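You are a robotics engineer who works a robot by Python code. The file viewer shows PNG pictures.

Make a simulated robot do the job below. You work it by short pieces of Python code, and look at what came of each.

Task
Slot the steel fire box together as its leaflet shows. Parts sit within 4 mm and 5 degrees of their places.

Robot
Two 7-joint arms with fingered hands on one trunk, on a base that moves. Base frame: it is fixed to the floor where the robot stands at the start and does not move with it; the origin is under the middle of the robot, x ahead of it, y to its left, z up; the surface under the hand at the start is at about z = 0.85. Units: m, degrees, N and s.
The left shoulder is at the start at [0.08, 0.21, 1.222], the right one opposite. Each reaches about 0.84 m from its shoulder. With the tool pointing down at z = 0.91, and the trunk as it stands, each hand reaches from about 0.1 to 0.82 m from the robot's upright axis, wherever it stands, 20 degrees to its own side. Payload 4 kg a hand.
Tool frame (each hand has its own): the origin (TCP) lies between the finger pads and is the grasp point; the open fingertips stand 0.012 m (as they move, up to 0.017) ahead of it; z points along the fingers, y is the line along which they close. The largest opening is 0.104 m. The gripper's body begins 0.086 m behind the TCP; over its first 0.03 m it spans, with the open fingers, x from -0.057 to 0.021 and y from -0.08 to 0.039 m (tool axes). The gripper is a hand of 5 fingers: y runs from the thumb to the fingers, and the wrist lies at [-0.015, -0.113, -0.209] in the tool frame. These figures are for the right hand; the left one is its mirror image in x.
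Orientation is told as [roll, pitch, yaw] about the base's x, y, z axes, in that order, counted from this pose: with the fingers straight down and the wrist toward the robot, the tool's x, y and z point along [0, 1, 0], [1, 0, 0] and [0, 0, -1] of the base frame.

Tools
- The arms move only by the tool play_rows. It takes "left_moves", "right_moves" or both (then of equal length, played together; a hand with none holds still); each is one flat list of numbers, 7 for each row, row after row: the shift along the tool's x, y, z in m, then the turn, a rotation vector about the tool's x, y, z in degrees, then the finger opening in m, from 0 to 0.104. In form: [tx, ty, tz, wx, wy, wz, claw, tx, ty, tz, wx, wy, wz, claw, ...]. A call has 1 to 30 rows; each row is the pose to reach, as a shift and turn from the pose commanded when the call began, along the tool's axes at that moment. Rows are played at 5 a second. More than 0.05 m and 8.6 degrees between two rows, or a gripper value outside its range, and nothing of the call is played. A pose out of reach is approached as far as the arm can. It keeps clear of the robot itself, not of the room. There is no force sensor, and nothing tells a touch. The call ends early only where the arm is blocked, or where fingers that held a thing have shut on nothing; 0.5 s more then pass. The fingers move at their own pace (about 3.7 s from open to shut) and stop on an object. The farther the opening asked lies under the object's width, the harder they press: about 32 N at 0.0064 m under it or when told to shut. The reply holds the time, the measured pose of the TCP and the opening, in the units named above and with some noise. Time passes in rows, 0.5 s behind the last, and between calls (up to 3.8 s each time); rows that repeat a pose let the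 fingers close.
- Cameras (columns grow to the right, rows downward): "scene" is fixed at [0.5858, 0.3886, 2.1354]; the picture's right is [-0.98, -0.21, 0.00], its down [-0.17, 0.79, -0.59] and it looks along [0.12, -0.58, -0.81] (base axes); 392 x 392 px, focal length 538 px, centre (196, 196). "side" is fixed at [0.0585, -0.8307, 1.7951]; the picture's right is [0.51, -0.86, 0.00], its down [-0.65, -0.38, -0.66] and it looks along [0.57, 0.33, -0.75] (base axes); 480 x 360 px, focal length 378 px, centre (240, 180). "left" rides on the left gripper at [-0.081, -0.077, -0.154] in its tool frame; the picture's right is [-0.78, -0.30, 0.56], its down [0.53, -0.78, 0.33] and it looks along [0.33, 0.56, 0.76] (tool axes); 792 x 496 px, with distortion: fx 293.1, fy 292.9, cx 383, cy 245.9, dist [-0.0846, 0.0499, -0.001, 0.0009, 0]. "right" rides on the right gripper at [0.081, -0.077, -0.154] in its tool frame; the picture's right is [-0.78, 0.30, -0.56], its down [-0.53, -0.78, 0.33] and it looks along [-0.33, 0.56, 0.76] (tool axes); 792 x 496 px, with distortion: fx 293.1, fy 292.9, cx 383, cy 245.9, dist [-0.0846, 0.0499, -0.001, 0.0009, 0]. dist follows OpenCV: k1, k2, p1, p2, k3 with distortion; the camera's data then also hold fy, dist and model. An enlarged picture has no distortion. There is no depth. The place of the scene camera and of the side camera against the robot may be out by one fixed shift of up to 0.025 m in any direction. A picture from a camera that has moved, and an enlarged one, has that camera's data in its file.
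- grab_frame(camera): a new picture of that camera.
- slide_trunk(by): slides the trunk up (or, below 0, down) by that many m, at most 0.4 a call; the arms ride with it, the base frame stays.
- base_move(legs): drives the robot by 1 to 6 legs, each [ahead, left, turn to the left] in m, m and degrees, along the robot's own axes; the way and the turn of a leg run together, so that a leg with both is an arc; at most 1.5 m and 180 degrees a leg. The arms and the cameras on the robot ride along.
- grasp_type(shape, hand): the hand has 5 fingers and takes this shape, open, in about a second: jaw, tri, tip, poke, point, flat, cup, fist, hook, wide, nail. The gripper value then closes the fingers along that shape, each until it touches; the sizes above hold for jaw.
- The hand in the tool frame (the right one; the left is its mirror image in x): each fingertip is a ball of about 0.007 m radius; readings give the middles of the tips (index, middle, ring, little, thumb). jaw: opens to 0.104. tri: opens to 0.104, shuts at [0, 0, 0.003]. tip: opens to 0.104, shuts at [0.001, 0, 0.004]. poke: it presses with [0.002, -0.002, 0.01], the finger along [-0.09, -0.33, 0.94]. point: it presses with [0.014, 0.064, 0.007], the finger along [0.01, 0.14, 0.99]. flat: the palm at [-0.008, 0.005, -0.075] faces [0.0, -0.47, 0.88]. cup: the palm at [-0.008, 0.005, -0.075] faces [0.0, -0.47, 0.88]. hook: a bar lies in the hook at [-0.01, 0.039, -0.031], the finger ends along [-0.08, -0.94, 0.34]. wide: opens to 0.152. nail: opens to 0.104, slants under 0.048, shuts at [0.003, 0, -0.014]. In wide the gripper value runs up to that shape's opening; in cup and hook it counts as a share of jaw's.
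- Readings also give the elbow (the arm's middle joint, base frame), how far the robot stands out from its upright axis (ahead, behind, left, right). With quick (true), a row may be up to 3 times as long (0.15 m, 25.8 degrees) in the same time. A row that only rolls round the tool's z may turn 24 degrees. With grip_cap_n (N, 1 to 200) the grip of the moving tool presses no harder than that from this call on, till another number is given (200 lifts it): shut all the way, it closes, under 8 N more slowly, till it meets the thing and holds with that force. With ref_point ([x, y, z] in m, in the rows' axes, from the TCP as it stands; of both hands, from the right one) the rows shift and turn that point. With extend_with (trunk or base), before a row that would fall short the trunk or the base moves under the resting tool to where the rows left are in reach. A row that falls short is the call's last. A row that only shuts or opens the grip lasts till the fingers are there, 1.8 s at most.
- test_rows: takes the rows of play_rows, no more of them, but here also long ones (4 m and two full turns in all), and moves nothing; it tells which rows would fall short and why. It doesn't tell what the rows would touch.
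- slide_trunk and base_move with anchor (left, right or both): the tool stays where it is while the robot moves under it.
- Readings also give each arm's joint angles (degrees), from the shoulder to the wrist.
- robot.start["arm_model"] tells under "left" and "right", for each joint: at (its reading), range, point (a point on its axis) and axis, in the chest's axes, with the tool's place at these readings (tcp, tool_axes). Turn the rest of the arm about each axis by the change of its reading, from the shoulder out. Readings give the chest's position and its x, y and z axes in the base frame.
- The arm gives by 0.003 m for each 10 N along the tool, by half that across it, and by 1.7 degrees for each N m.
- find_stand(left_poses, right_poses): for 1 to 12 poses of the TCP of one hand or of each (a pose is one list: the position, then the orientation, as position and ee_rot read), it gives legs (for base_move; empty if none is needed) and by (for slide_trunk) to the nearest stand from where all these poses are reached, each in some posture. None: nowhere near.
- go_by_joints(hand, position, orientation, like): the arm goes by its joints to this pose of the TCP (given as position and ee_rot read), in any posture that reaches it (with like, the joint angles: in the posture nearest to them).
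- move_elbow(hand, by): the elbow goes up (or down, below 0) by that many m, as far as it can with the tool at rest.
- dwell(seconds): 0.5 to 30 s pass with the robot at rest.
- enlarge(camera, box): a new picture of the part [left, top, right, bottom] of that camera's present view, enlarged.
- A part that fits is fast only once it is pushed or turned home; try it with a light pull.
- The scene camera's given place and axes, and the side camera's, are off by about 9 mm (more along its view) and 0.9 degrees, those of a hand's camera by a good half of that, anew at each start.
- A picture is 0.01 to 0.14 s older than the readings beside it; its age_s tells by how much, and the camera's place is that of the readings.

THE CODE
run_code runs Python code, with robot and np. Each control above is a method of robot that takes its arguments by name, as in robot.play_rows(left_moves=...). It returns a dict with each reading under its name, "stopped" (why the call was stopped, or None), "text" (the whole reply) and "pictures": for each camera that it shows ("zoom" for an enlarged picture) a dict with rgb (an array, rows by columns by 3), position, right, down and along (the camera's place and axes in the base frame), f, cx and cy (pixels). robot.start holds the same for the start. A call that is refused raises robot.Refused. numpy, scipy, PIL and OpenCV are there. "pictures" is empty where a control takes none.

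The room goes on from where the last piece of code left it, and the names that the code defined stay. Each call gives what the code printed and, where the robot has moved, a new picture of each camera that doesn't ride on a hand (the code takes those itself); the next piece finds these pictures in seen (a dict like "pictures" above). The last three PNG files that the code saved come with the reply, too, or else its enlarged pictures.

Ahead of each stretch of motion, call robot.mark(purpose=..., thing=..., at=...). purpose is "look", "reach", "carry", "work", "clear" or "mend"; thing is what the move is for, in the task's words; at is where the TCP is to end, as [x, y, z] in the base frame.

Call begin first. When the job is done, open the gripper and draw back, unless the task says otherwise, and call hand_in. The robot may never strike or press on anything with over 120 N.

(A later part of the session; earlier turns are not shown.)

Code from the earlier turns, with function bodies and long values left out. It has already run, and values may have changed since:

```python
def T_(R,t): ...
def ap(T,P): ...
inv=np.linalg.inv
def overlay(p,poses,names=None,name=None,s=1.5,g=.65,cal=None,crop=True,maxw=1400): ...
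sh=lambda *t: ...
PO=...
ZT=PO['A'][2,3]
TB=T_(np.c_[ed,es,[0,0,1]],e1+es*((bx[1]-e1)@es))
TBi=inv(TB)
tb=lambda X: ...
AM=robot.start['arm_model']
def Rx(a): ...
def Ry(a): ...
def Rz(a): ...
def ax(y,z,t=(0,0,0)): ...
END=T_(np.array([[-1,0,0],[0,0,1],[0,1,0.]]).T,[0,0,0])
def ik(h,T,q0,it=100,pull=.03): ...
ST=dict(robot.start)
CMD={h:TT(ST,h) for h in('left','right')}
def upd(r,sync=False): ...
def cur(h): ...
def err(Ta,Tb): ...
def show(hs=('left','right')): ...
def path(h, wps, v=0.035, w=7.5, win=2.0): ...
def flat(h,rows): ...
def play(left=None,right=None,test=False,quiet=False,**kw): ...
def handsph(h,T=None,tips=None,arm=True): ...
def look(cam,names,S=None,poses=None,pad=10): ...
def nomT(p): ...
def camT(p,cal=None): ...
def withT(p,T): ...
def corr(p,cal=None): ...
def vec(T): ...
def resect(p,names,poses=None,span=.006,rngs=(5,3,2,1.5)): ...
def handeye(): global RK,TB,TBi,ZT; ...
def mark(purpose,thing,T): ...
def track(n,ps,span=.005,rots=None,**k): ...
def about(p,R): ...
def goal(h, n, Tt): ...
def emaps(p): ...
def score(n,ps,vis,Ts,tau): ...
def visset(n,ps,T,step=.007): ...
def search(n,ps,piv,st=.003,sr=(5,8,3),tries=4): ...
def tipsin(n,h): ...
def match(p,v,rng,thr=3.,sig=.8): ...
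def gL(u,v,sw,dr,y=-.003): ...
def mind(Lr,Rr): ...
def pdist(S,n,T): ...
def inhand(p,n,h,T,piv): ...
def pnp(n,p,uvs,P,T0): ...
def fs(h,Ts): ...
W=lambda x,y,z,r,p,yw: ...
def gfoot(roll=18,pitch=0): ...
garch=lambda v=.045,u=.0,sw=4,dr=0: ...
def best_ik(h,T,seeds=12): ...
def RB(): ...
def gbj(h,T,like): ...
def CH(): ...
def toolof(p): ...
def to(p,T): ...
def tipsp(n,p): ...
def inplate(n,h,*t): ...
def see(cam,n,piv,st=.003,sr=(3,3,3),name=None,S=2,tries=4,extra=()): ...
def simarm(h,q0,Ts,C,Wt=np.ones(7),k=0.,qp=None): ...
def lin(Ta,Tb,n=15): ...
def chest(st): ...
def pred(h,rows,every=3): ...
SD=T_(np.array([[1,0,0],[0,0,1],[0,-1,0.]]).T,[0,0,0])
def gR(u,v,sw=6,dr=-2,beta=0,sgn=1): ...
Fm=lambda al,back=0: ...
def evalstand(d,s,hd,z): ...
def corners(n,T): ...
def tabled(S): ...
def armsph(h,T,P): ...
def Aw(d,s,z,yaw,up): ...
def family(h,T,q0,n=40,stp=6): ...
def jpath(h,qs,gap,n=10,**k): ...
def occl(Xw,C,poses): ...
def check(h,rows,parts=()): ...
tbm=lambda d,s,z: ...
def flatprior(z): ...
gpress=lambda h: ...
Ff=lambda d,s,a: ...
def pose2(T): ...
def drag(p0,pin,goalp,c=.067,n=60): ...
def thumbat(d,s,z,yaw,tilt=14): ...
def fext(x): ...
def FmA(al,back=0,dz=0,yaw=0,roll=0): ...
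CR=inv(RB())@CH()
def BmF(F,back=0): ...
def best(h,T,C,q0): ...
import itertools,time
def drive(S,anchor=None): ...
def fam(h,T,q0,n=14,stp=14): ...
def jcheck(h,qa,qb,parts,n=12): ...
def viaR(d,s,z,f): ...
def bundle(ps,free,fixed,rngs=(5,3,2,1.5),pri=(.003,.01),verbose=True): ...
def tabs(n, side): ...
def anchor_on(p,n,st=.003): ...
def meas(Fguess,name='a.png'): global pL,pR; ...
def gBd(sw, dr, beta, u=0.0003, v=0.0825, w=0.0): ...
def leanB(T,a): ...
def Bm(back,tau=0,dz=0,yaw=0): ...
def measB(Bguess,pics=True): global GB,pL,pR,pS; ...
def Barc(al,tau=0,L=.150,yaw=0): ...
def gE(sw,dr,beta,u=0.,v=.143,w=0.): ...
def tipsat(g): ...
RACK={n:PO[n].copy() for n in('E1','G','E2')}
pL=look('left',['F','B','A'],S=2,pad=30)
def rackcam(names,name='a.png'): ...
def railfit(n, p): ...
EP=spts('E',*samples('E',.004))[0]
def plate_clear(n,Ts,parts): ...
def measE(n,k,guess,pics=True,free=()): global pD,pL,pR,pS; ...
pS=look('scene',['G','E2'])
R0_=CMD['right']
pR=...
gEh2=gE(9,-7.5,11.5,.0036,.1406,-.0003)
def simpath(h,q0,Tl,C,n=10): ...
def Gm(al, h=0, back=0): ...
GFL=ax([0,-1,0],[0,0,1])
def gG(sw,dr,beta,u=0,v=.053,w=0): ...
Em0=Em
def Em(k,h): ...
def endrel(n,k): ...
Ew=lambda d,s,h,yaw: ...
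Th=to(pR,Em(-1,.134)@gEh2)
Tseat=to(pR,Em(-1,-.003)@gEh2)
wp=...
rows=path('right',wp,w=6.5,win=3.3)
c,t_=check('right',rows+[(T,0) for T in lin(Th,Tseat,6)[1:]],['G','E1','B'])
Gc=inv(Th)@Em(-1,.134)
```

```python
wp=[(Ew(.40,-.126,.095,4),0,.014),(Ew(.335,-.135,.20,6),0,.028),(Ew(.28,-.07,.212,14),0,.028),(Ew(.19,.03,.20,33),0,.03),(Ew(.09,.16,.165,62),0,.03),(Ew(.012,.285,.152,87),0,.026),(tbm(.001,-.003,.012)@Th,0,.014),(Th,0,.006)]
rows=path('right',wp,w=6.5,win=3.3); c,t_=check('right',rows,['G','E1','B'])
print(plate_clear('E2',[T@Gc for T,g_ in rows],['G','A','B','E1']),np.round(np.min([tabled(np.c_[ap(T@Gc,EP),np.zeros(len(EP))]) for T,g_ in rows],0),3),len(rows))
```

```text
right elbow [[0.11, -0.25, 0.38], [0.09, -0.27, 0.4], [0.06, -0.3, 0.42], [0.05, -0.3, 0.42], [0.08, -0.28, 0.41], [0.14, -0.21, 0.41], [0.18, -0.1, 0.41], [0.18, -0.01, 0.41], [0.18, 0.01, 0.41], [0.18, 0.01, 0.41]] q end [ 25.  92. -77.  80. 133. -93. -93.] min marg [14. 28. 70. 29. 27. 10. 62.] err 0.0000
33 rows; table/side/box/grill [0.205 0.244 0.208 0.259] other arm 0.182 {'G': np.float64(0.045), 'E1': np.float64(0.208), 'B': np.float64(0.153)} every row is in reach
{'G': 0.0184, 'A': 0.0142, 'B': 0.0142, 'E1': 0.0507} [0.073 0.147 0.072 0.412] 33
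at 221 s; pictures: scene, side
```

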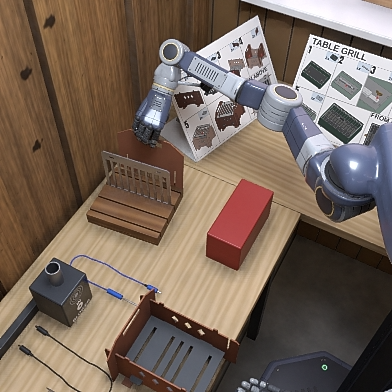

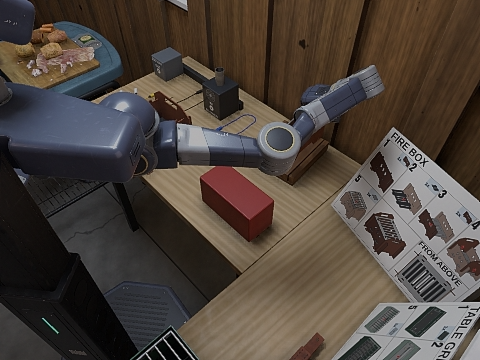

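```python
wp=[(Ew(.40,-.127,.095,4),0,.016),(Ew(.335,-.138,.203,6),0,.032),(Ew(.28,-.07,.216,14),0,.032),(Ew(.19,.03,.20,33),0,.034),(Ew(.09,.16,.165,62),0,.034),(Ew(.012,.285,.152,87),0,.03),(tbm(.001,-.003,.012)@Th,0,.015),(Th,0,.007)]
rows=path('right',wp,w=7,win=3.3); c,t_=check('right',rows,['G','E1','B']); pc=plate_clear('E2',[T@Gc for T,g_ in rows],['G','A','B','E1']); print(pc)
if 'every row' in t_ and len(rows)<=30 and pc['G']>.015:
    mark('carry','second end plate',Th); play(right=rows); print(ST['right_fingertips']); measE('E2',-1,Em(-1,.134),pics=False)
    overlay(pR,PO,['E2','A','B'],'a.png',s=1,crop=False,maxw=1000); overlay(pL,PO,['E2','A','B'],'b.png',s=1,crop=False,maxw=900); overlay(pS,PO,['E2','A','B'],'c.png',s=1)
```

```text
right elbow [[0.11, -0.25, 0.38], [0.08, -0.28, 0.4], [0.05, -0.3, 0.42], [0.06, -0.3, 0.41], [0.11, -0.25, 0.41], [0.18, -0.13, 0.41], [0.18, -0.01, 0.41], [0.18, 0.01, 0.41], [0.18, 0.01, 0.41]] q end [ 25.  92. -77.  80. 133. -93. -93.] min marg [14. 28. 70. 29. 27. 10. 62.] err 0.0000
29 rows; table/side/box/grill [0.205 0.244 0.208 0.26 ] other arm 0.182 {'G': np.float64(0.045), 'E1': np.float64(0.208), 'B': np.float64(0.153)} every row is in reach
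{'G': 0.0208, 'A': 0.0142, 'B': 0.0142, 'E1': 0.0508}
t 228.0 stopped None chest [0.2467, -0.1842, 1.2521] [0.2464, -0.185, 24.1]
right tb [0.0028 0.3034 0.2816] rot [-13.2, -5.2, 174.7] gap 0.0 err [ 1.6  0.3  1.2  0.2  0.  -0.3] q [25.8, 92.4, -76.7, 81.5, 133.4, -92.6, -92.3] elb [0.19 0.   0.41]
[[0.0064, 0.0033, 0.0046], [-0.0122, -0.0026, 0.003], [-0.0267, 0.0013, 0.0011], [-0.0423, 0.0017, -0.0125], [-0.0018, -0.0031, 0.0021]]
E2 scores [0.25 0.25 0.25 0.25] E2 [('right', 292, 0.18)]
E2 vs guess [-2.28  0.29  0.99  0.88  1.93  0.27] | pos [0.0002 0.3089 0.135 ] yaw -89.81 uz -0.88 wz 1.93 vz 87.88
tips in E2 [[10.1, 137.9, 1.7], [-8.6, 142.9, -1.4], [-21.5, 148.0, 4.6], [-33.9, 164.5, 6.1], [1.6, 141.6, -3.6]]
  tcp in E2 [  4.23 143.48  -1.  ] x [ 0.966 -0.206 -0.156] z [-0.194 -0.977  0.093]
[('right', 'E2', 285, 0.17), ('right', 'A', 252, 0.19), ('right', 'B', 301, 0.2), ('right', 'F', 384, 0.27)] [[-2.6, 1.5, 0.9, -0.0, -0.2, -0.0]]
   A slot mouth (d,s,z) over side top [-4.7  1.1 14.7] slot end [-2.8  0.1 76.7]
   B slot mouth (d,s,z) over side top [-4.1  1.1 12.4] slot end [-2.2  0.2 74.3]
   [ -4.34   1.13 135.57   0.89   1.76   0.25]
[('right', 'E2', 285, 0.18), ('right', 'A', 252, 0.21), ('right', 'B', 301, 0.18), ('right', 'F', 384, 0.25), ('left', 'E2', 131, 0.11), ('left', 'A', 316, 0.18), ('left', 'B', 224, 0.19), ('left', 'F', 505, 0.1), ('left', 'E1', 161, 0.08), ('scene', 'E2', 106, 0.19), ('scene', 'A', 282, 0.17), ('scene', 'B', 312, 0.24), ('scene', 'F', 413, 0.41), ('scene', 'E1', 339, 0.22), ('side', 'E2', 31, 0.17), ('side', 'B', 10, 0.09), ('side', 'E1', 46, 0.1)] [[-2.8, 1.7, 1.0, -0.1, -0.2, -0.0], [-1.9, -1.2, -1.6, -0.0, 0.0, 0.1], [-1.2, 0.7, 0.2, -0.0, -0.1, -0.0], [-0.6, 0.5, -0.3, -0.1, -0.1, 0.0]]
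   A slot mouth (d,s,z) over side top [-4.8  1.2 14.6] slot end [-3.   0.3 76.6]
   B slot mouth (d,s,z) over side top [-4.1  1.2 12.3] slot end [-2.3  0.3 74.2]
   [ -4.43   1.24 135.46   0.88   1.7    0.28]
at 228 s; pictures: scene, side, a.png, b.png, c.png
```

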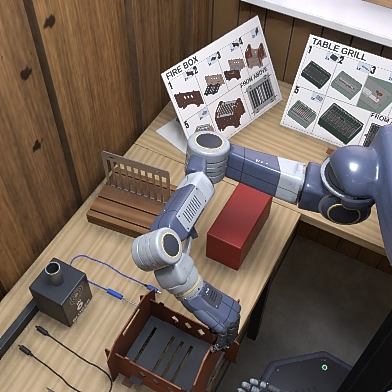

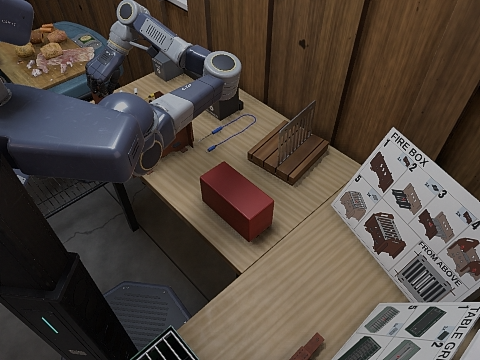

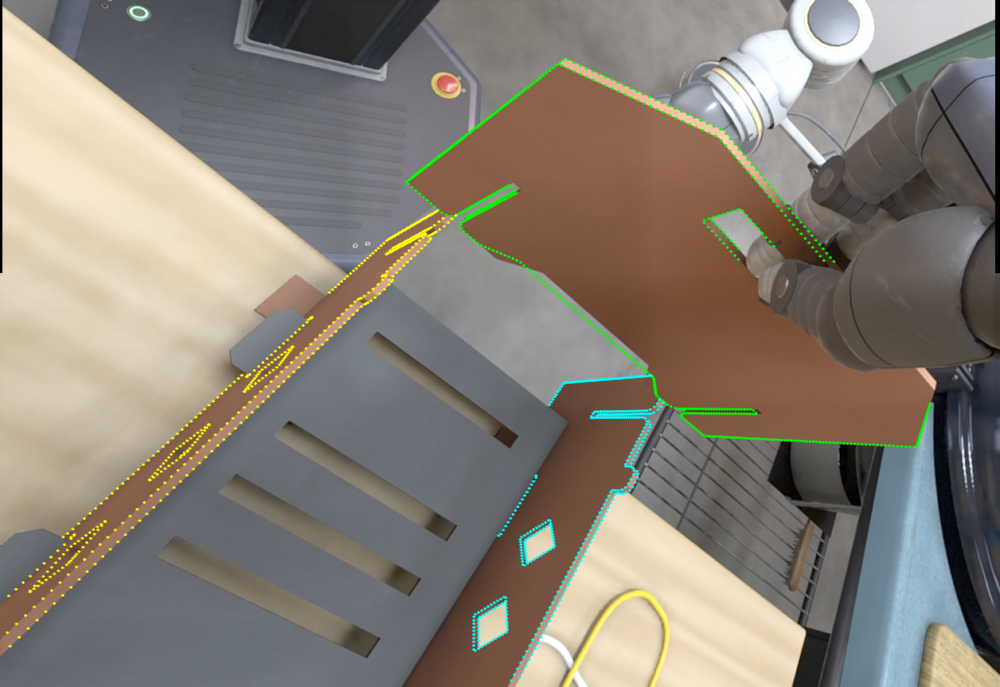

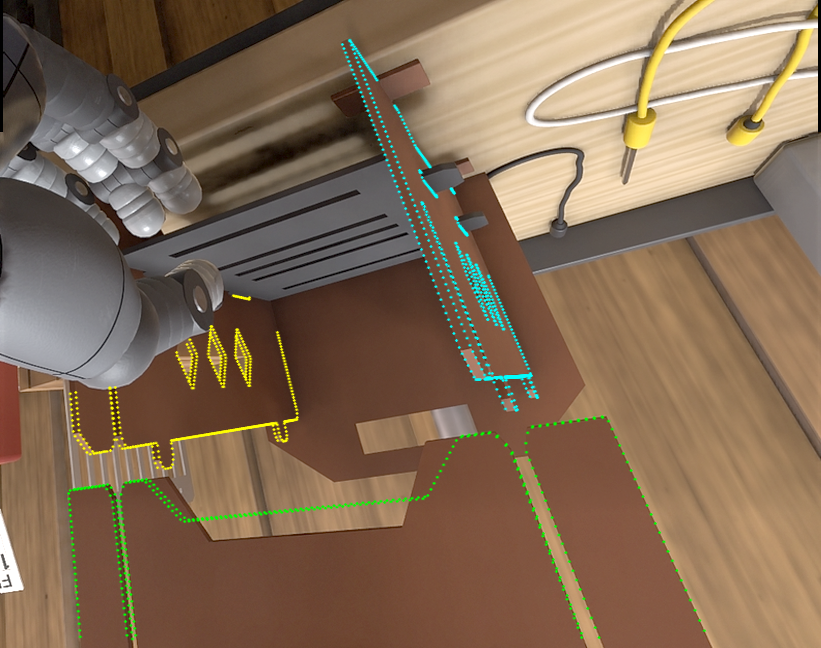

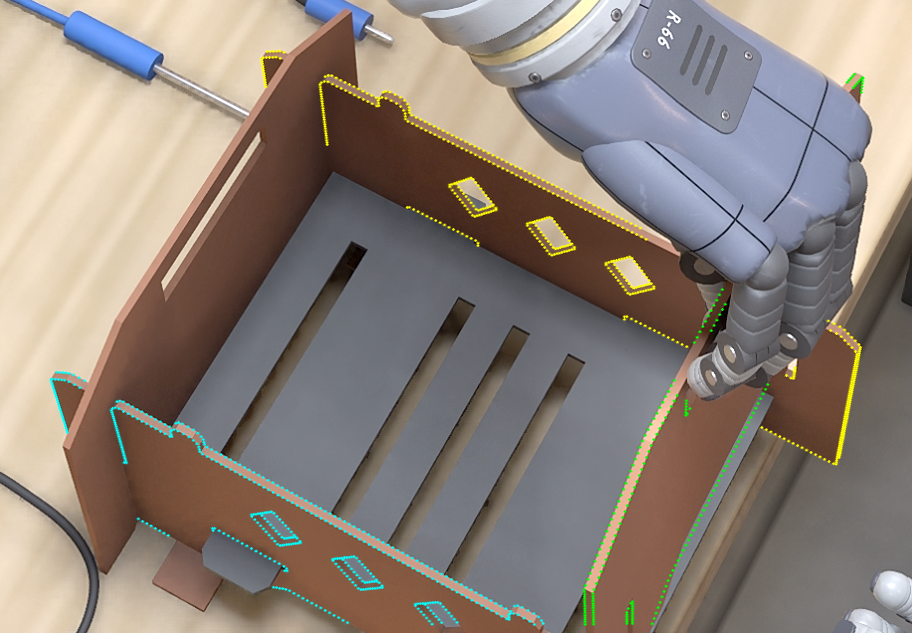

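```python
Et=lambda h,tilt:about(Em(-1,h)[:3,3],T_((TB@Ry(tilt)@TBi)[:3,:3],[0,0,0]))@Em(-1,h)
T1=goal('right','E2',Et(.128,1.7)); T2=goal('right','E2',Et(.114,1.7))
rows=path('right',[(T1,0,.0028),(T2,0,.0035)],win=3.3); mark('work','second end plate',T2); play(right=rows); measE('E2',-1,Et(.114,1.7),pics=False)
overlay(pR,PO,['E2','A','B'],'a.png',s=1,crop=False,maxw=1000)
```

```text
t 230.5 stopped None chest [0.2469, -0.185, 1.2566] [0.2464, -0.185, 24.1]
right tb [0.0072 0.3036 0.2591] rot [-12.1, -5.5, 174.6] gap 0.0 err [ 1.5 -0.5  0.1 -0.   0.1 -0. ] q [25.5, 89.8, -78.9, 80.6, 131.3, -92.1, -94.0] elb [0.18 0.01 0.4 ]
E2 scores [0.27 0.27 0.27 0.27] E2 [('right', 288, 0.17)]
E2 vs guess [ 0.76 -0.48  0.01 -0.2   0.55 -0.27] | pos [0.0033 0.3082 0.114 ] yaw -90.34 uz 0.20 wz 2.24 vz 87.75
tips in E2 [[10.2, 137.9, 1.5], [-8.5, 143.0, -1.3], [-21.5, 148.0, 4.7], [-34.4, 165.2, 5.7], [1.6, 141.7, -3.6]]
  tcp in E2 [  4.28 143.53  -1.07] x [ 0.965 -0.205 -0.165] z [-0.193 -0.977  0.089]
[('right', 'E2', 287, 0.18), ('right', 'A', 238, 0.21), ('right', 'B', 294, 0.18), ('right', 'F', 387, 0.24)] [[-1.8, 0.9, 0.4, -0.0, -0.1, 0.0]]
   A slot mouth (d,s,z) over side top [-0.4 -0.1 -8. ] slot end [ 1.9  0.  53.9]
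   B slot mouth (d,s,z) over side top [-1.1 -0.1 -7.6] slot end [ 1.2  0.1 54.4]
   [ -0.68  -0.11 114.21  -0.17   2.13  -0.25]
[('right', 'E2', 286, 0.17), ('right', 'A', 237, 0.22), ('right', 'B', 295, 0.18), ('right', 'F', 387, 0.26), ('left', 'E2', 143, 0.27), ('left', 'A', 235, 0.23), ('left', 'B', 179, 0.61), ('left', 'F', 369, 0.52), ('left', 'E1', 55, 0.13), ('scene', 'E2', 92, 0.13), ('scene', 'A', 283, 0.17), ('scene', 'B', 259, 0.23), ('scene', 'F', 407, 0.42), ('scene', 'E1', 307, 0.25), ('side', 'E2', 17, 0.21), ('side', 'B', 9, 0.11), ('side', 'E1', 46, 0.09)] [[-1.5, 0.8, 0.4, -0.0, -0.1, 0.0], [-0.8, 0.2, 5.4, 0.5, 1.0, -0.0], [-1.5, 0.6, 0.3, -0.0, -0.1, -0.0], [-0.1, -0.5, 1.1, -0.0, 0.0, 0.0]]
   A slot mouth (d,s,z) over side top [-0.3 -0.1 -8. ] slot end [ 2.  0. 54.]
   B slot mouth (d,s,z) over side top [-0.9 -0.1 -7.5] slot end [ 1.4  0.1 54.4]
   [ -0.55  -0.12 114.28  -0.18   2.14  -0.21]
at 230 s; pictures: scene, side, a.png
```

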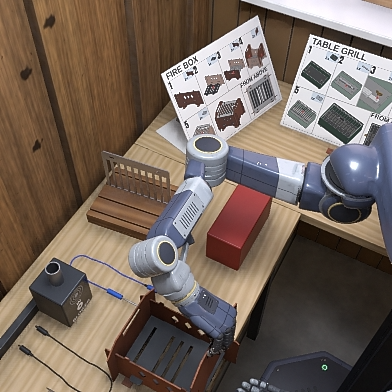

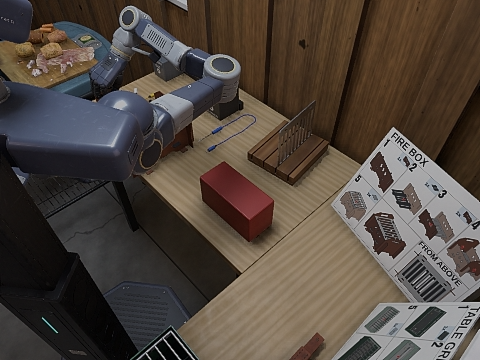

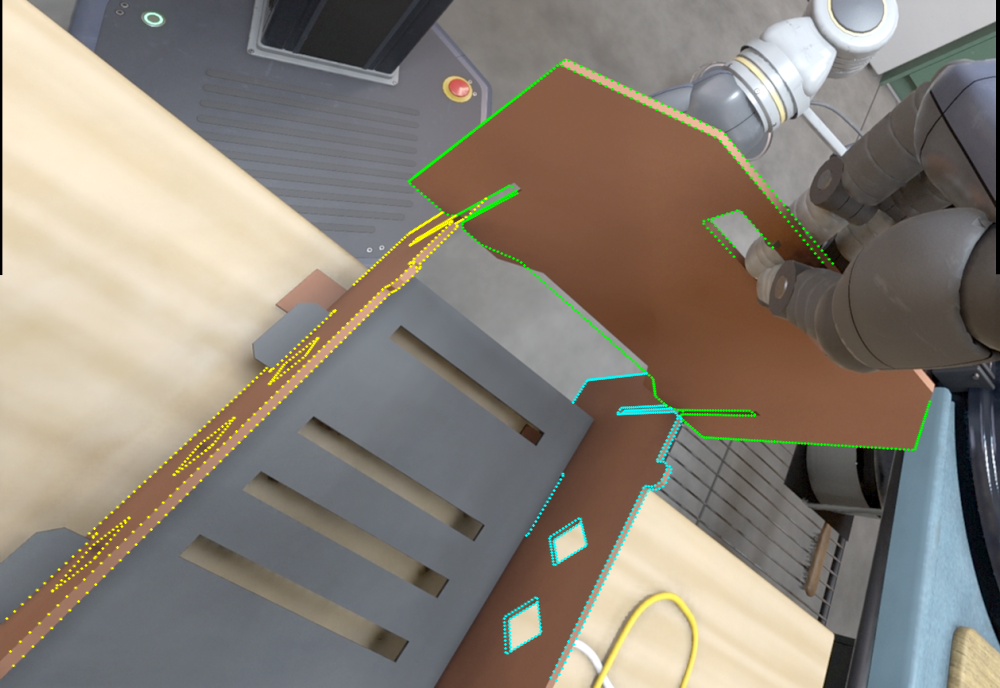

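```python
def measE(n,k,guess):
    global pR,pS
    PO[n]=guess
    pR=look('right',[n,'A','B','F'],S=2.5,pad=30); pR['nom']=camT(pR); search(n,[pR],(0,.15,0),st=.002,sr=(2,2,1.5)); X=inv(camT(pR))@PO[n]; tipsp(n,pR)
    bundle([pR],[],['A','B','F'],rngs=(10,7,5,3,2),verbose=False); PO[n]=camT(pR)@X
    pS=look('scene',[n,'A','B','F']); bundle([pS],[],['A','B','F'],rngs=(8,5,3,2),verbose=False)
    bundle([pR,pS],[n],['A','B','F'],rngs=(3,2,1.5)); endrel(n,k); overlay(pR,PO,[n,'A','B'],'a.png',s=1,crop=False,maxw=900)
Eg=lambda h,tilt:tbm(-(.122-h)*np.tan(np.radians(tilt)),0,0)@Et(h,tilt)
T1=goal('right','E2',Eg(.066,2.1)); T2=goal('right','E2',Eg(.051,1.9))
rows=path('right',[(T1,0,.008),(T2,0,.004)],win=2); mark('work','second end plate',T2); play(right=rows); measE('E2',-1,Eg(.051,1.9))
```

```text
t 233.1 stopped None chest [0.2466, -0.1851, 1.2539] [0.2464, -0.185, 24.1]
right tb [0.0042 0.3038 0.1955] rot [-12.2, -5.1, 174.6] gap 0.0 err [ 0.9  0.1 -0.3 -0.  -0.  -0.2] q [26.4, 84.3, -85.1, 82.3, 126.5, -86.7, -98.3] elb [0.18 0.   0.37]
E2 scores [0.3 0.3 0.3 0.3] E2 [('right', 230, 0.22)]
E2 vs guess [ 2.15 -0.18 -0.79  0.13  0.01 -0.09] | pos [0.0023 0.3085 0.0502] yaw -90.16 uz -0.13 wz 1.91 vz 88.09
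tips in E2 [[8.9, 138.2, 2.2], [-8.5, 142.8, -1.4], [-22.7, 148.9, 5.8], [-34.5, 164.9, 5.6], [2.8, 141.2, -2.3]]
  tcp in E2 [  4.27 143.4   -1.1 ] x [ 0.966 -0.202 -0.161] z [-0.19  -0.978  0.088]
[('right', 'E2', 230, 0.22), ('right', 'A', 178, 0.23), ('right', 'B', 267, 0.23), ('right', 'F', 365, 0.23), ('scene', 'E2', 81, 0.16), ('scene', 'A', 284, 0.17), ('scene', 'B', 65, 0.18), ('scene', 'F', 398, 0.39)] [[-2.7, 0.9, 0.6, -0.0, -0.1, 0.0], [0.3, 0.1, 0.5, 0.0, 0.0, -0.0]]
   A slot mouth (d,s,z) over side top [ -2.4  -0.1 -71.3] slot end [-0.5 -0.3 -9.3]
   B slot mouth (d,s,z) over side top [ -2.6  -0.1 -71.7] slot end [-0.7 -0.2 -9.7]
   [-2.44 -0.07 50.54  0.14  1.78 -0.06]
at 233 s; pictures: scene, side, a.png
```

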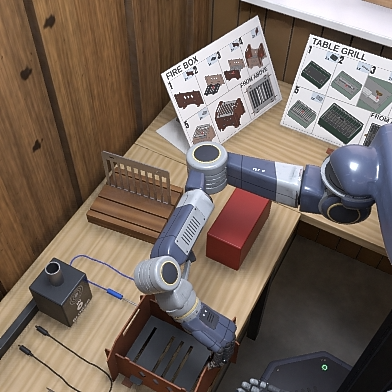

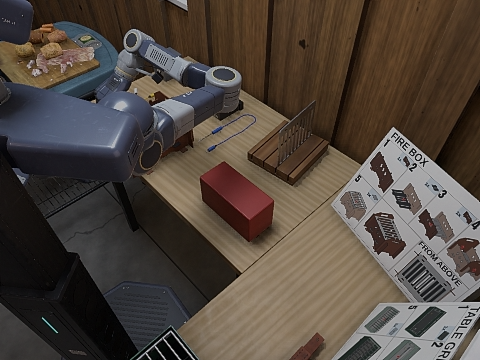

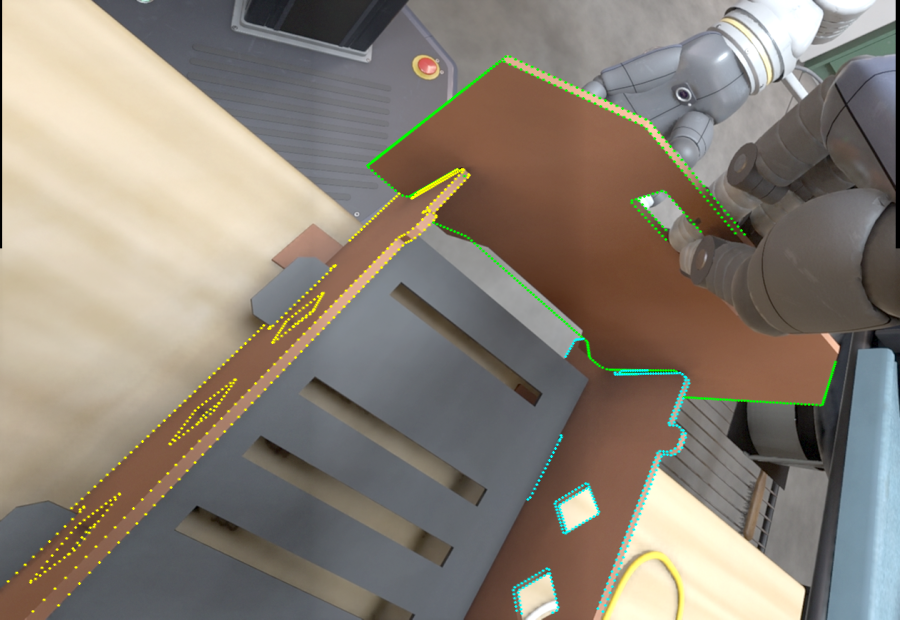

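```python
T0=goal('right','E2',tbm(.0003,0,0)@Eg(.028,1.3)); T1=goal('right','E2',tbm(.0004,0,0)@Eg(.004,.8)); T2=goal('right','E2',tbm(.0004,0,0)@Eg(-.0062,.7))
rows=path('right',[(T0,0,.008),(T1,0,.008),(T2,0,.003)],win=1.5); c,t_=check('right',rows,['A','B','E1']); mark('work','second end plate',T2); play(right=rows); measE('E2',-1,Eg(-.003,.8))
```

```text
right elbow [[0.18, 0.0, 0.37], [0.18, 0.0, 0.35], [0.18, 0.0, 0.35], [0.18, 0.0, 0.34]] q end [  26.   79.  -90.   81.  122.  -83. -103.] min marg [81. 40. 57. 66. 38. 28. 69.] err 0.0000
11 rows; table/side/box/grill [0.124 0.372 0.171 0.271] other arm 0.064 {'A': np.float64(0.044), 'B': np.float64(0.054), 'E1': np.float64(0.134)} every row is in reach
t 235.7 stopped None chest [0.2462, -0.1855, 1.2551] [0.2464, -0.1851, 24.1]
right tb [0.0026 0.3033 0.1399] rot [-11.8, -4.1, 174.5] gap 0.0 err [ 0.8 -0.9  0.8 -0.1  0.  -0.3] q [26.2, 78.8, -89.5, 81.6, 121.1, -82.9, -101.7] elb [ 0.18 -0.    0.34]
E2 scores [0.27 0.28 0.28 0.28] E2 [('right', 167, 0.17)]
E2 vs guess [ 2.61 -0.83 -1.14 -0.04 -0.08 -0.09] | pos [ 0.0034  0.3078 -0.0041] yaw -90.15 uz 0.04 wz 0.72 vz 89.28
tips in E2 [[8.8, 137.8, 2.1], [-8.6, 142.3, -1.5], [-23.3, 147.5, 5.6], [-34.6, 164.5, 5.3], [2.7, 140.8, -2.4]]
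  tcp in E2 [  4.19 142.96  -1.21] x [ 0.966 -0.202 -0.16 ] z [-0.189 -0.978  0.091]
[('right', 'E2', 165, 0.17), ('right', 'A', 138, 0.22), ('right', 'B', 237, 0.24), ('right', 'F', 344, 0.27), ('scene', 'E2', 66, 0.14), ('scene', 'A', 285, 0.17), ('scene', 'B', 44, 0.39), ('scene', 'F', 379, 0.3)] [[-2.6, 1.0, 0.7, 0.1, -0.2, 0.0], [0.9, 0.2, -0.0, -0.0, 0.0, -0.0]]
   A slot mouth (d,s,z) over side top [  -0.9   -0.1 -125.5] slot end [ -0.4  -0.1 -63.5]
   B slot mouth (d,s,z) over side top [  -1.1   -0.1 -125.7] slot end [ -0.5  -0.1 -63.7]
   [-0.98 -0.06 -3.55  0.06  0.53 -0.04]
at 236 s; pictures: scene, side, a.png
```

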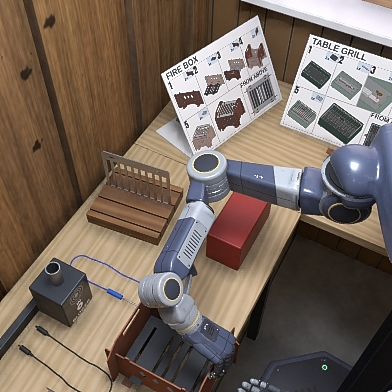

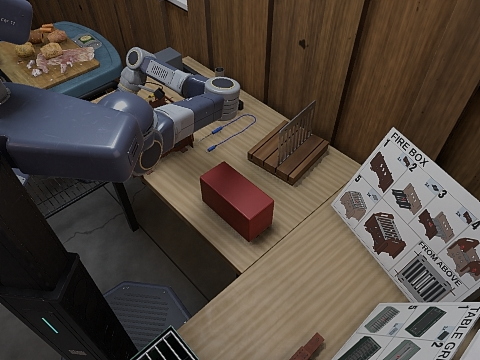

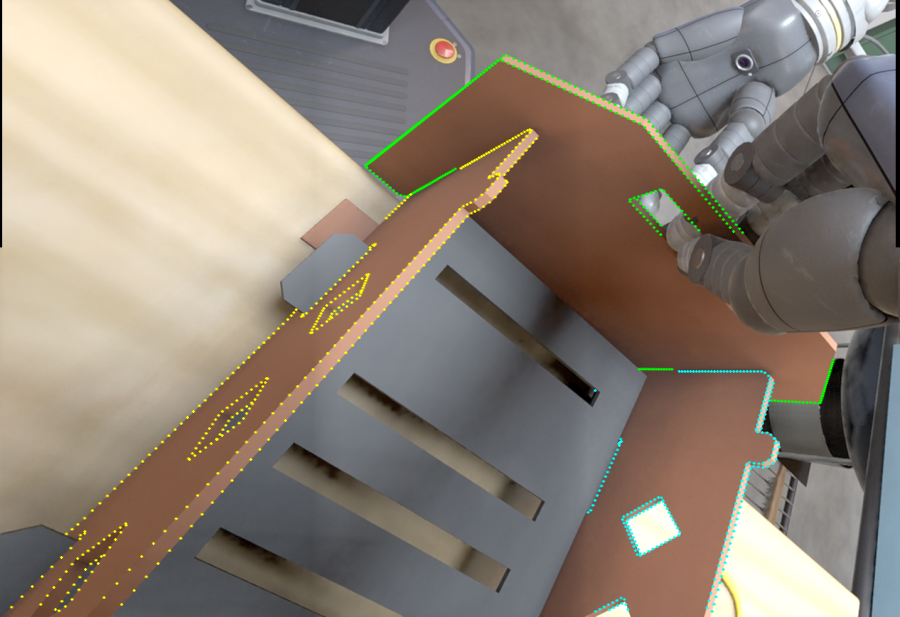

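```python
MID=np.array([-.0115,0,.003])
def gG(sw,dr,beta,u=0,v=.053,w=0):   # places the shut middle fingertip
    T=gR(0,0,sw,dr,beta,sgn=-1); T[:3,3]=0; return sh(u,v,w)@T@sh(*-MID)
KEY=[RACK['G']@gG(8,3,7),Gm(22,.04)@gG(10,22,7),Gm(12)@gG(8,-10,7),Gm(0)@gG(0,-12,7,v=.087,w=.008)]
C=CH()
for T,q0 in zip(KEY,([54,101,-124,65,74,-85,129],[90,60,-120,126,36,-71,140],[90,60,-120,126,36,-71,140],[90,60,-120,126,36,-51,140])):
    print(np.round(tb(ap(T,[[0,0,0],[-.015,-.113,-.209]])),2).tolist()); fam('right',T,q0,n=14,stp=12)
```

```text
[[0.44, -0.07, 0.16], [0.38, 0.03, 0.36]]
err 0.0000
   [  50.  109. -139.   60.   96.  -72.  123.] 8 [ 0.16 -0.11  0.51] [0.23 0.22]
   [  55.  103. -124.   60.   82.  -80.  123.] 21 [ 0.16 -0.14  0.48] [0.23 0.22]
   [  59.   95. -109.   60.   68.  -88.  121.] 27 [ 0.16 -0.17  0.44] [0.23 0.22]
   [ 61.  87. -94.  60.  53. -95. 117.] 20 [ 0.16 -0.18  0.39] [0.23 0.21]
   [  60.   79.  -80.   60.   38. -101.  111.] 14 [ 0.15 -0.17  0.34] [0.23 0.17]
   [  58.   71.  -65.   60.   23. -105.  104.] 10 [ 0.15 -0.15  0.3 ] [0.23 0.12]
   [  53.   65.  -50.   60.    8. -107.   97.] 8 [ 0.14 -0.13  0.26] [0.23 0.09]
   [  47.   60.  -35.   60.   -7. -107.   89.] 8 [ 0.13 -0.09  0.24] [0.23 0.06]
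   [  40.   56.  -19.   60.  -21. -106.   82.] 9 [ 0.13 -0.06  0.22] [0.23 0.05]
   [  32.   55.   -2.   60.  -35. -102.   76.] 13 [ 0.12 -0.02  0.22] [0.23 0.04]
   [ 23.  56.  14.  60. -48. -98.  70.] 17 [0.11 0.02 0.22] [0.23 0.05]
[[0.12, 0.26, 0.21], [0.06, 0.06, 0.32]]
err 0.0000
   [ 84.  45. -97. 130.  44. -59. 171.] 1 [ 0.02 -0.21  0.19] [0.14 0.03]
   [ 86.  29. -91. 130.  42. -70. 158.] 14 [-0.03 -0.17  0.14] [0.11 0.05]
   [ 84.  14. -83. 130.  38. -80. 146.] 17 [-0.08 -0.11  0.11] [0.12 0.07]
   [ 72.   6. -67. 130.  35. -84. 140.] 17 [-0.1  -0.08  0.1 ] [0.15 0.08]
   [ 56.   4. -50. 130.  34. -86. 138.] 17 [-0.11 -0.07  0.1 ] [0.16 0.09]
   [ 39.   3. -33. 130.  34. -87. 136.] 17 [-0.11 -0.06  0.1 ] [0.16 0.09]
   [ 23.   3. -16. 130.  33. -87. 136.] 17 [-0.12 -0.06  0.1 ] [0.17 0.09]
   [  6.   3.   2. 130.  33. -88. 135.] 17 [-0.12 -0.05  0.1 ] [0.17 0.09]
   [-11.   3.  19. 130.  33. -88. 134.] 17 [-0.12 -0.05  0.1 ] [0.17 0.09]
   [-28.   3.  36. 130.  32. -89. 134.] 17 [-0.12 -0.04  0.1 ] [0.18 0.09]
   [-44.   4.  53. 130.  31. -89. 132.] 17 [-0.13 -0.04  0.1 ] [0.19 0.1 ]
   [-60.   7.  70. 130.  30. -91. 129.] 17 [-0.14 -0.02  0.1 ] [0.2 0.1]
[[0.12, 0.25, 0.15], [0.07, 0.11, 0.33]]
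err 0.0000
   [ 62.  33. -77. 124.  37. -93. 168.] 4 [ 0.03 -0.13  0.15] [0.14 0.  ]
   [ 53.  23. -63. 124.  30. -99. 159.] 13 [-0.01 -0.09  0.12] [0.15 0.03]
   [  40.   16.  -47.  124.   25. -103.  152.] 12 [-0.04 -0.06  0.11] [0.16 0.05]
   [  25.   13.  -30.  124.   21. -105.  147.] 10 [-0.06 -0.05  0.11] [0.18 0.06]
   [  10.   12.  -12.  124.   18. -106.  144.] 9 [-0.07 -0.03  0.11] [0.19 0.07]
   [  -6.   12.    5.  124.   15. -107.  140.] 8 [-0.09 -0.02  0.1 ] [0.2  0.08]
   [ -22.   13.   23.  124.   13. -108.  137.] 7 [-0.1  -0.    0.11] [0.22 0.09]
   [ -38.   15.   40.  124.    9. -108.  132.] 7 [-0.11  0.01  0.11] [0.23 0.1 ]
   [ -52.   19.   57.  124.    4. -109.  126.] 6 [-0.13  0.04  0.12] [0.26 0.12]
   [ -62.   28.   71.  124.   -5. -109.  116.] 6 [-0.16  0.08  0.13] [0.3  0.14]
[[0.12, 0.22, 0.13], [0.08, 0.04, 0.29]]
err 0.0000
   [  93.   46. -104.  125.   55.  -64.  168.] 4 [ 0.   -0.24  0.2 ] [0.14 0.06]
   [  98.   31. -100.  125.   50.  -77.  157.] 9 [-0.05 -0.19  0.15] [0.1  0.06]
   [103.  15. -97. 125.  43. -88. 146.] 4 [-0.1  -0.13  0.11] [0.11 0.07]
at 236 s; pictures: none, as the robot has not moved
```

```python
def gpath(beta):
    Gg=RACK['G']@gG(8,3,beta); up=tbm(0,0,.06)@CMD['right']; pre=tbm(0,0,.06)@Gg
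    m1=TB@sh(.2,.12,.27)@Rz(10)@END@gR(0,0,8,-3,12); m2=TB@sh(.36,.02,.26)@Rz(-85)@END@gR(0,0,8,0,10)
    m3=TB@sh(.30,.10,.16)@Rx(-62)@GFL@gG(10,22,beta)
    return [up,m1,m2,pre,Gg,tbm(0,0,.05)@Gg,m3,Gm(22,.04)@gG(10,22,beta),Gm(22,.01)@gG(10,22,beta),Gm(13)@gG(8,0,beta),Gm(9)@gG(0,-3,beta,v=.087,w=.008),Gm(0)@gG(0,-10,beta,v=.087,w=.008),Gm(0)@gG(0,-10,beta,v=.13,w=.0)]
def evalp(Tl,Cz,q0,n=6):
    Ts=[T for a,b in zip(Tl[:-1],Tl[1:]) for T in lin(a,b,n)[1:]]; o=simarm('right',q0,Ts,Cz); rg=np.array(AM['right']['range'])
    M=np.min([np.minimum(q-rg[:,0],rg[:,1]-q) for q,P,e in o],0)
    return M,max(e for q,P,e in o),np.min([tabled(armsph('right',T,oo[1])) for T,oo in zip(Ts,o)],0)[1:3].min()
res=[]; t0=time.time()
for (d,s,hd),dz,beta in itertools.product(((-.306,.063,39.5),(-.37,.063,39.5),(-.306,.063,20),(-.25,.04,5),(-.34,.04,30)),(-.05,0,.08,.16),(7,16,25)):
    Cz=TB@sh(d,s,-ZT+dz)@Rz(hd)@CR; Tl=gpath(beta)
    q,e,m,P=ik('right',inv(Cz)@Tl[3],[57,95,-109,60,68,-88,121],pull=0)
    if e>.002: continue
    M,e,cl=evalp(Tl[3:],Cz,q); res.append((M.min(),(d,s,hd,dz,beta),np.round(M).tolist(),round(e,3),round(cl,3)))
for r in sorted(res,key=lambda r:-r[0])[:14]: print(r[1:])
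print([r[1:] for r in res if r[1][:3]==(-.306,.063,39.5)],time.time()-t0)
```

```text
((-0.37, 0.063, 39.5, 0.08, 7), [8.0, 34.0, 33.0, 27.0, 82.0, 34.0, 8.0], np.float64(0.0), np.float64(0.066))
((-0.34, 0.04, 30, 0.16, 7), [29.0, 43.0, 29.0, 8.0, 91.0, 39.0, 8.0], np.float64(0.0), np.float64(0.066))
((-0.37, 0.063, 39.5, 0.16, 7), [8.0, 42.0, 27.0, 9.0, 87.0, 42.0, 19.0], np.float64(0.0), np.float64(0.066))
((-0.306, 0.063, 20, 0.16, 7), [39.0, 43.0, 28.0, 14.0, 92.0, 37.0, 7.0], np.float64(0.0), np.float64(0.066))
((-0.37, 0.063, 39.5, 0.16, 16), [8.0, 42.0, 20.0, 30.0, 100.0, 46.0, 4.0], np.float64(0.0), np.float64(0.068))
((-0.306, 0.063, 39.5, 0.16, 7), [3.0, 40.0, 12.0, 36.0, 94.0, 36.0, 13.0], np.float64(0.0), np.float64(0.066))
((-0.306, 0.063, 39.5, 0.08, 7), [2.0, 32.0, 19.0, 25.0, 86.0, 30.0, 1.0], np.float64(0.0), np.float64(0.066))
((-0.306, 0.063, 39.5, 0.08, 25), [2.0, 31.0, 19.0, 20.0, 109.0, 37.0, 0.0], np.float64(0.046), np.float64(0.071))
((-0.37, 0.063, 39.5, -0.05, 25), [25.0, 20.0, 39.0, 16.0, 88.0, 17.0, 0.0], np.float64(0.0), np.float64(0.028))
((-0.306, 0.063, 39.5, 0.16, 25), [1.0, 40.0, 9.0, 32.0, 118.0, 42.0, 0.0], np.float64(0.052), np.float64(0.071))
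((-0.37, 0.063, 39.5, 0, 7), [10.0, 26.0, 38.0, 27.0, 75.0, 28.0, 0.0], np.float64(0.0), np.float64(0.066))
((-0.306, 0.063, 20, -0.05, 25), [54.0, 21.0, 40.0, 20.0, 92.0, 16.0, 0.0], np.float64(0.0), np.float64(-0.015))
((-0.25, 0.04, 5, 0, 7), [75.0, 27.0, 41.0, 31.0, 82.0, 21.0, 0.0], np.float64(0.0), np.float64(0.01))
((-0.37, 0.063, 39.5, -0.05, 16), [16.0, 21.0, 40.0, 20.0, 78.0, 24.0, 0.0], np.float64(0.0), np.float64(0.033))
[((-0.306, 0.063, 39.5, -0.05, 7), [0.0, 19.0, 41.0, 14.0, 70.0, 20.0, 0.0], np.float64(0.0), np.float64(-0.027)), ((-0.306, 0.063, 39.5, -0.05, 16), [21.0, 17.0, 41.0, 9.0, 79.0, 8.0, 0.0], np.float64(0.0), np.float64(-0.025)), ((-0.306, 0.063, 39.5, -0.05, 25), [20.0, 17.0, 39.0, 7.0, 89.0, 12.0, 0.0], np.float64(0.0), np.float64(-0.032)), ((-0.306, 0.063, 39.5, 0, 7), [0.0, 23.0, 34.0, 16.0, 76.0, 23.0, 0.0], np.float64(0.0), np.float64(0.021)), ((-0.306, 0.063, 39.5, 0, 16), [0.0, 23.0, 30.0, 12.0, 86.0, 28.0, 0.0], np.float64(0.008), np.float64(0.031)), ((-0.306, 0.063, 39.5, 0, 25), [0.0, 22.0, 20.0, 11.0, 97.0, 30.0, 0.0], np.float64(0.036), np.float64(0.027)), ((-0.306, 0.063, 39.5, 0.08, 7), [2.0, 32.0, 19.0, 25.0, 86.0, 30.0, 1.0], np.float64(0.0), np.float64(0.066)), ((-0.306, 0.063, 39.5, 0.08, 16), [0.0, 31.0, 15.0, 21.0, 97.0, 34.0, 0.0], np.float64(0.006), np.float64(0.068)), ((-0.306, 0.063, 39.5, 0.08, 25), [2.0, 31.0, 19.0, 20.0, 109.0, 37.0, 0.0], np.float64(0.046), np.float64(0.071)), ((-0.306, 0.063, 39.5, 0.16, 7), [3.0, 40.0, 12.0, 36.0, 94.0, 36.0, 13.0], np.float64(0.0), np.float64(0.066)), ((-0.306, 0.063, 39.5, 0.16, 16), [0.0, 40.0, 6.0, 33.0, 106.0, 40.0, 0.0], np.float64(0.019), np.float64(0.068)), ((-0.306, 0.063, 39.5, 0.16, 25), [1.0, 40.0, 9.0, 32.0, 118.0, 42.0, 0.0], np.float64(0.052), np.float64(0.071))] 9.975799083709717
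at 236 s; pictures: none, as the robot has not moved
```

```python
res=[]
for (d,s,hd),dz,beta in itertools.product(((-.306,.063,39.5),(-.306,.063,28),(-.28,.063,22)),(.12,.16,.2,.24),(0,4,8)):
    Cz=TB@sh(d,s,-ZT+dz)@Rz(hd)@CR; Tl=gpath(beta)
    q,e,m,P=ik('right',inv(Cz)@Tl[3],[54,78,-109,50,48,-88,128],pull=0)
    if e>.002: continue
    M,e,cl=evalp(Tl[3:],Cz,q); res.append((M.min(),(d,s,hd,dz,beta),np.round(M).tolist(),round(float(e),3),round(float(cl),3)))
for r in res: print(r[1:])
Cz=sh(0,0,.2)@CH(); Tl=gpath(5); q=simpath('right',ST['right_joint angles'],[sh(0,0,.2)@CMD['right']]+Tl[1:],Cz)
```

```text
((-0.306, 0.063, 39.5, 0.12, 0), [0.0, 42.0, 21.0, 34.0, 91.0, 25.0, 28.0], 0.0, 0.066)
((-0.306, 0.063, 39.5, 0.12, 4), [0.0, 41.0, 18.0, 32.0, 95.0, 27.0, 22.0], 0.0, 0.066)
((-0.306, 0.063, 39.5, 0.12, 8), [0.0, 41.0, 15.0, 30.0, 99.0, 29.0, 15.0], 0.0, 0.067)
((-0.306, 0.063, 39.5, 0.16, 0), [0.0, 46.0, 18.0, 35.0, 91.0, 29.0, 33.0], 0.0, 0.066)
((-0.306, 0.063, 39.5, 0.16, 4), [0.0, 46.0, 15.0, 38.0, 96.0, 31.0, 26.0], 0.0, 0.066)
((-0.306, 0.063, 39.5, 0.16, 8), [0.0, 46.0, 12.0, 36.0, 102.0, 32.0, 16.0], 0.0, 0.067)
((-0.306, 0.063, 39.5, 0.2, 0), [0.0, 50.0, 17.0, 26.0, 87.0, 34.0, 39.0], 0.0, 0.066)
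((-0.306, 0.063, 39.5, 0.2, 4), [0.0, 50.0, 13.0, 33.0, 91.0, 35.0, 30.0], 0.0, 0.066)
((-0.306, 0.063, 39.5, 0.2, 8), [0.0, 50.0, 10.0, 39.0, 98.0, 37.0, 19.0], 0.0, 0.067)
((-0.306, 0.063, 39.5, 0.24, 0), [0.0, 54.0, 17.0, 13.0, 83.0, 39.0, 45.0], 0.0, 0.066)
((-0.306, 0.063, 39.5, 0.24, 4), [0.0, 54.0, 13.0, 23.0, 85.0, 40.0, 38.0], 0.0, 0.066)
((-0.306, 0.063, 39.5, 0.24, 8), [0.0, 54.0, 9.0, 30.0, 89.0, 41.0, 25.0], 0.0, 0.067)
((-0.306, 0.063, 28, 0.12, 0), [17.0, 43.0, 33.0, 24.0, 92.0, 26.0, 24.0], 0.0, 0.066)
((-0.306, 0.063, 28, 0.12, 4), [16.0, 43.0, 29.0, 32.0, 95.0, 28.0, 18.0], 0.0, 0.066)
((-0.306, 0.063, 28, 0.12, 8), [15.0, 43.0, 25.0, 37.0, 100.0, 29.0, 12.0], 0.0, 0.067)
((-0.306, 0.063, 28, 0.16, 0), [17.0, 47.0, 30.0, 15.0, 94.0, 31.0, 30.0], 0.0, 0.066)
((-0.306, 0.063, 28, 0.16, 4), [16.0, 47.0, 26.0, 25.0, 98.0, 32.0, 24.0], 0.0, 0.066)
((-0.306, 0.063, 28, 0.16, 8), [15.0, 47.0, 22.0, 33.0, 103.0, 33.0, 18.0], 0.0, 0.067)
((-0.306, 0.063, 28, 0.2, 0), [17.0, 51.0, 29.0, 3.0, 94.0, 35.0, 36.0], 0.003, 0.066)
((-0.306, 0.063, 28, 0.2, 4), [16.0, 51.0, 25.0, 14.0, 97.0, 37.0, 30.0], 0.0, 0.066)
((-0.306, 0.063, 28, 0.2, 8), [16.0, 51.0, 21.0, 24.0, 102.0, 38.0, 23.0], 0.0, 0.067)
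((-0.306, 0.063, 28, 0.24, 0), [18.0, 55.0, 31.0, 3.0, 92.0, 39.0, 44.0], 0.017, 0.066)
((-0.306, 0.063, 28, 0.24, 4), [18.0, 55.0, 25.0, 0.0, 92.0, 42.0, 36.0], 0.006, 0.066)
((-0.306, 0.063, 28, 0.24, 8), [19.0, 55.0, 21.0, 8.0, 95.0, 43.0, 29.0], 0.0, 0.067)
((-0.28, 0.063, 22, 0.12, 0), [26.0, 43.0, 32.0, 28.0, 93.0, 25.0, 20.0], 0.0, 0.066)
((-0.28, 0.063, 22, 0.12, 4), [25.0, 43.0, 28.0, 35.0, 97.0, 26.0, 15.0], 0.0, 0.066)
((-0.28, 0.063, 22, 0.12, 8), [24.0, 43.0, 25.0, 37.0, 102.0, 27.0, 9.0], 0.0, 0.067)
((-0.28, 0.063, 22, 0.16, 0), [25.0, 47.0, 29.0, 20.0, 96.0, 29.0, 26.0], 0.0, 0.066)
((-0.28, 0.063, 22, 0.16, 4), [25.0, 47.0, 25.0, 28.0, 100.0, 30.0, 20.0], 0.0, 0.066)
((-0.28, 0.063, 22, 0.16, 8), [24.0, 47.0, 22.0, 35.0, 105.0, 31.0, 14.0], 0.0, 0.067)
((-0.28, 0.063, 22, 0.2, 0), [26.0, 51.0, 28.0, 5.0, 97.0, 34.0, 32.0], 0.0, 0.066)
((-0.28, 0.063, 22, 0.2, 4), [25.0, 51.0, 24.0, 18.0, 101.0, 35.0, 26.0], 0.0, 0.066)
((-0.28, 0.063, 22, 0.2, 8), [26.0, 51.0, 20.0, 27.0, 107.0, 36.0, 19.0], 0.0, 0.067)
((-0.28, 0.063, 22, 0.24, 0), [27.0, 56.0, 29.0, 0.0, 93.0, 38.0, 39.0], 0.012, 0.066)
((-0.28, 0.063, 22, 0.24, 4), [27.0, 55.0, 24.0, 1.0, 95.0, 40.0, 32.0], 0.002, 0.066)
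((-0.28, 0.063, 22, 0.24, 8), [29.0, 55.0, 20.0, 14.0, 100.0, 41.0, 25.0], 0.0, 0.067)
    [  84.   75. -105.  101.  100.  -47.  -65.] elb [ 0.08 -0.27  0.53] wrist [ 0.21 -0.    0.48] 0.000
    [ 78.  69. -97.  91.  36. -65.  48.] elb [ 0.09 -0.24  0.5 ] wrist [0.25 0.02 0.47] 0.000
    [ 54.  62. -75.  47.  24. -88. 111.] elb [ 0.14 -0.14  0.46] wrist [0.38 0.03 0.42] 0.000
    [ 50.  59. -76.  36.  23. -79. 113.] elb [ 0.13 -0.11  0.44] wrist [0.38 0.03 0.36] 0.000
    [ 54.  62. -75.  45.  24. -87. 111.] elb [ 0.14 -0.13  0.46] wrist [0.38 0.03 0.41] 0.000
    [ 78.  36. -67.  86.  39. -84. 115.] elb [ 0.01 -0.17  0.36] wrist [ 0.26 -0.01  0.43] 0.000
    [ 91. -33. -49. 102.  31. -75.  73.] elb [-0.23  0.08  0.36] wrist [0.06 0.06 0.32] 0.000
    [ 91. -32. -48.  96.  33. -72.  69.] elb [-0.23  0.08  0.35] wrist [0.06 0.06 0.29] 0.000
    [ 93. -32. -54.  96.  16. -70.  81.] elb [-0.23  0.08  0.35] wrist [0.07 0.08 0.31] 0.000
    [ 96. -29. -52.  98.  19. -81.  84.] elb [-0.21  0.07  0.35] wrist [0.09 0.04 0.31] 0.000
    [ 97. -27. -50.  92.  23. -79.  79.] elb [-0.2   0.07  0.34] wrist [0.09 0.03 0.28] 0.000
    [ 98. -25. -43.  92.  26. -84.  74.] elb [-0.2   0.06  0.34] wrist [ 0.09 -0.01  0.27] 0.000
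   marg [ 3. 33. 38. 34. 46. 25. 56.] err 0.000 [0.093 0.228 0.066 0.194]
at 236 s; pictures: none, as the robot has not moved
```

```python
mark('clear','second end plate',sh(0,0,.16)@CMD['right']); play(right=[(CMD['right'],.032)]*2,quiet=True); print(ST['right_fingertips'])
S=handsph('right',toolof(pR),arm=False); print([round(float(pdist(S+[0,0,dz,0],'E2',PO['E2'])),4) for dz in np.arange(0,.05,.005)])
S=handsph('left'); print([round(float(pdist(S+[0,0,dz,0],'E2',PO['E2'])),3) for dz in np.arange(0,.17,.04)])
if ST['right_finger_gap']>.028:
    r=robot.slide_trunk(by=.16); upd(r,True); show()
    mark('reach','grate',RACK['G']@gG(8,3,6)); drive(RB()@Rz(-13),anchor='left')
```

```text
[[0.006, 0.0232, 0.0043], [-0.0103, 0.023, 0.0038], [-0.0275, 0.0226, -0.0005], [-0.043, 0.025, -0.0121], [0.0004, -0.0238, 0.0023]]
[0.0106, 0.0113, 0.0104, 0.0102, 0.0102, 0.0103, 0.0107, 0.0122, 0.0145, 0.0175]
[0.054, 0.054, 0.055, 0.056, 0.072]
t 240.0 stopped None chest [0.2464, -0.1857, 1.4144] [0.2464, -0.185, 24.1]
left tb [-0.0675  0.3198  0.2281] rot [94.7, 79.4, -100.4] gap 0.0167 err [0. 0. 0. 0. 0. 0.] q [22.5, -39.0, -17.4, 123.8, 39.8, -59.4, 121.9] elb [-0.48  0.1   0.34]
right tb [0.0034 0.3039 0.2982] rot [-11.9, -4.1, 174.5] gap 0.0311 err [0. 0. 0. 0. 0. 0.] q [26.1, 79.0, -90.1, 81.6, 121.4, -82.5, -102.0] elb [ 0.18 -0.    0.5 ]
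t: 241.3
left_position: [0.5454, -0.0016, 1.082]
left_ee_rot: [93.5, 79.3, -101.4]
left_finger_gap: 0.0167
left_shape: jaw
left_fingertips: [[-0.006, 0.0152, 0.004], [0.0102, 0.0151, 0.004], [0.0281, 0.0145, 0.0], [0.0426, 0.0173, -0.0114], [0.0002, -0.0155, 0.0034]]
left_joint angles: [23.6, -43.1,
t 241.3 stopped None chest [0.2458, -0.1861, 1.4135] [0.2463, -0.1867, 18.2]
left tb [-0.0662  0.3197  0.2291] rot [93.5, 79.3, -101.4] gap 0.0167 err [0. 0. 0. 0. 0. 0.] q [23.6, -43.1, -11.7, 125.9, 43.8, -58.0, 119.5] elb [-0.48  0.1   0.36]
right tb [0.0267 0.2715 0.2989] rot [-11.9, -4.1, 168.7] gap 0.0311 err [0. 0. 0. 0. 0. 0.] q [26.1, 79.0, -90.0, 81.6, 121.4, -82.5, -102.0] elb [ 0.17 -0.05  0.5 ]
left moved [ 1.3 -0.2  1.  -0.1  0.2  0.2]
right moved [ 23.4 -32.5   0.7  -0.   -0.   -5.8]
at 241 s; pictures: scene, side
```

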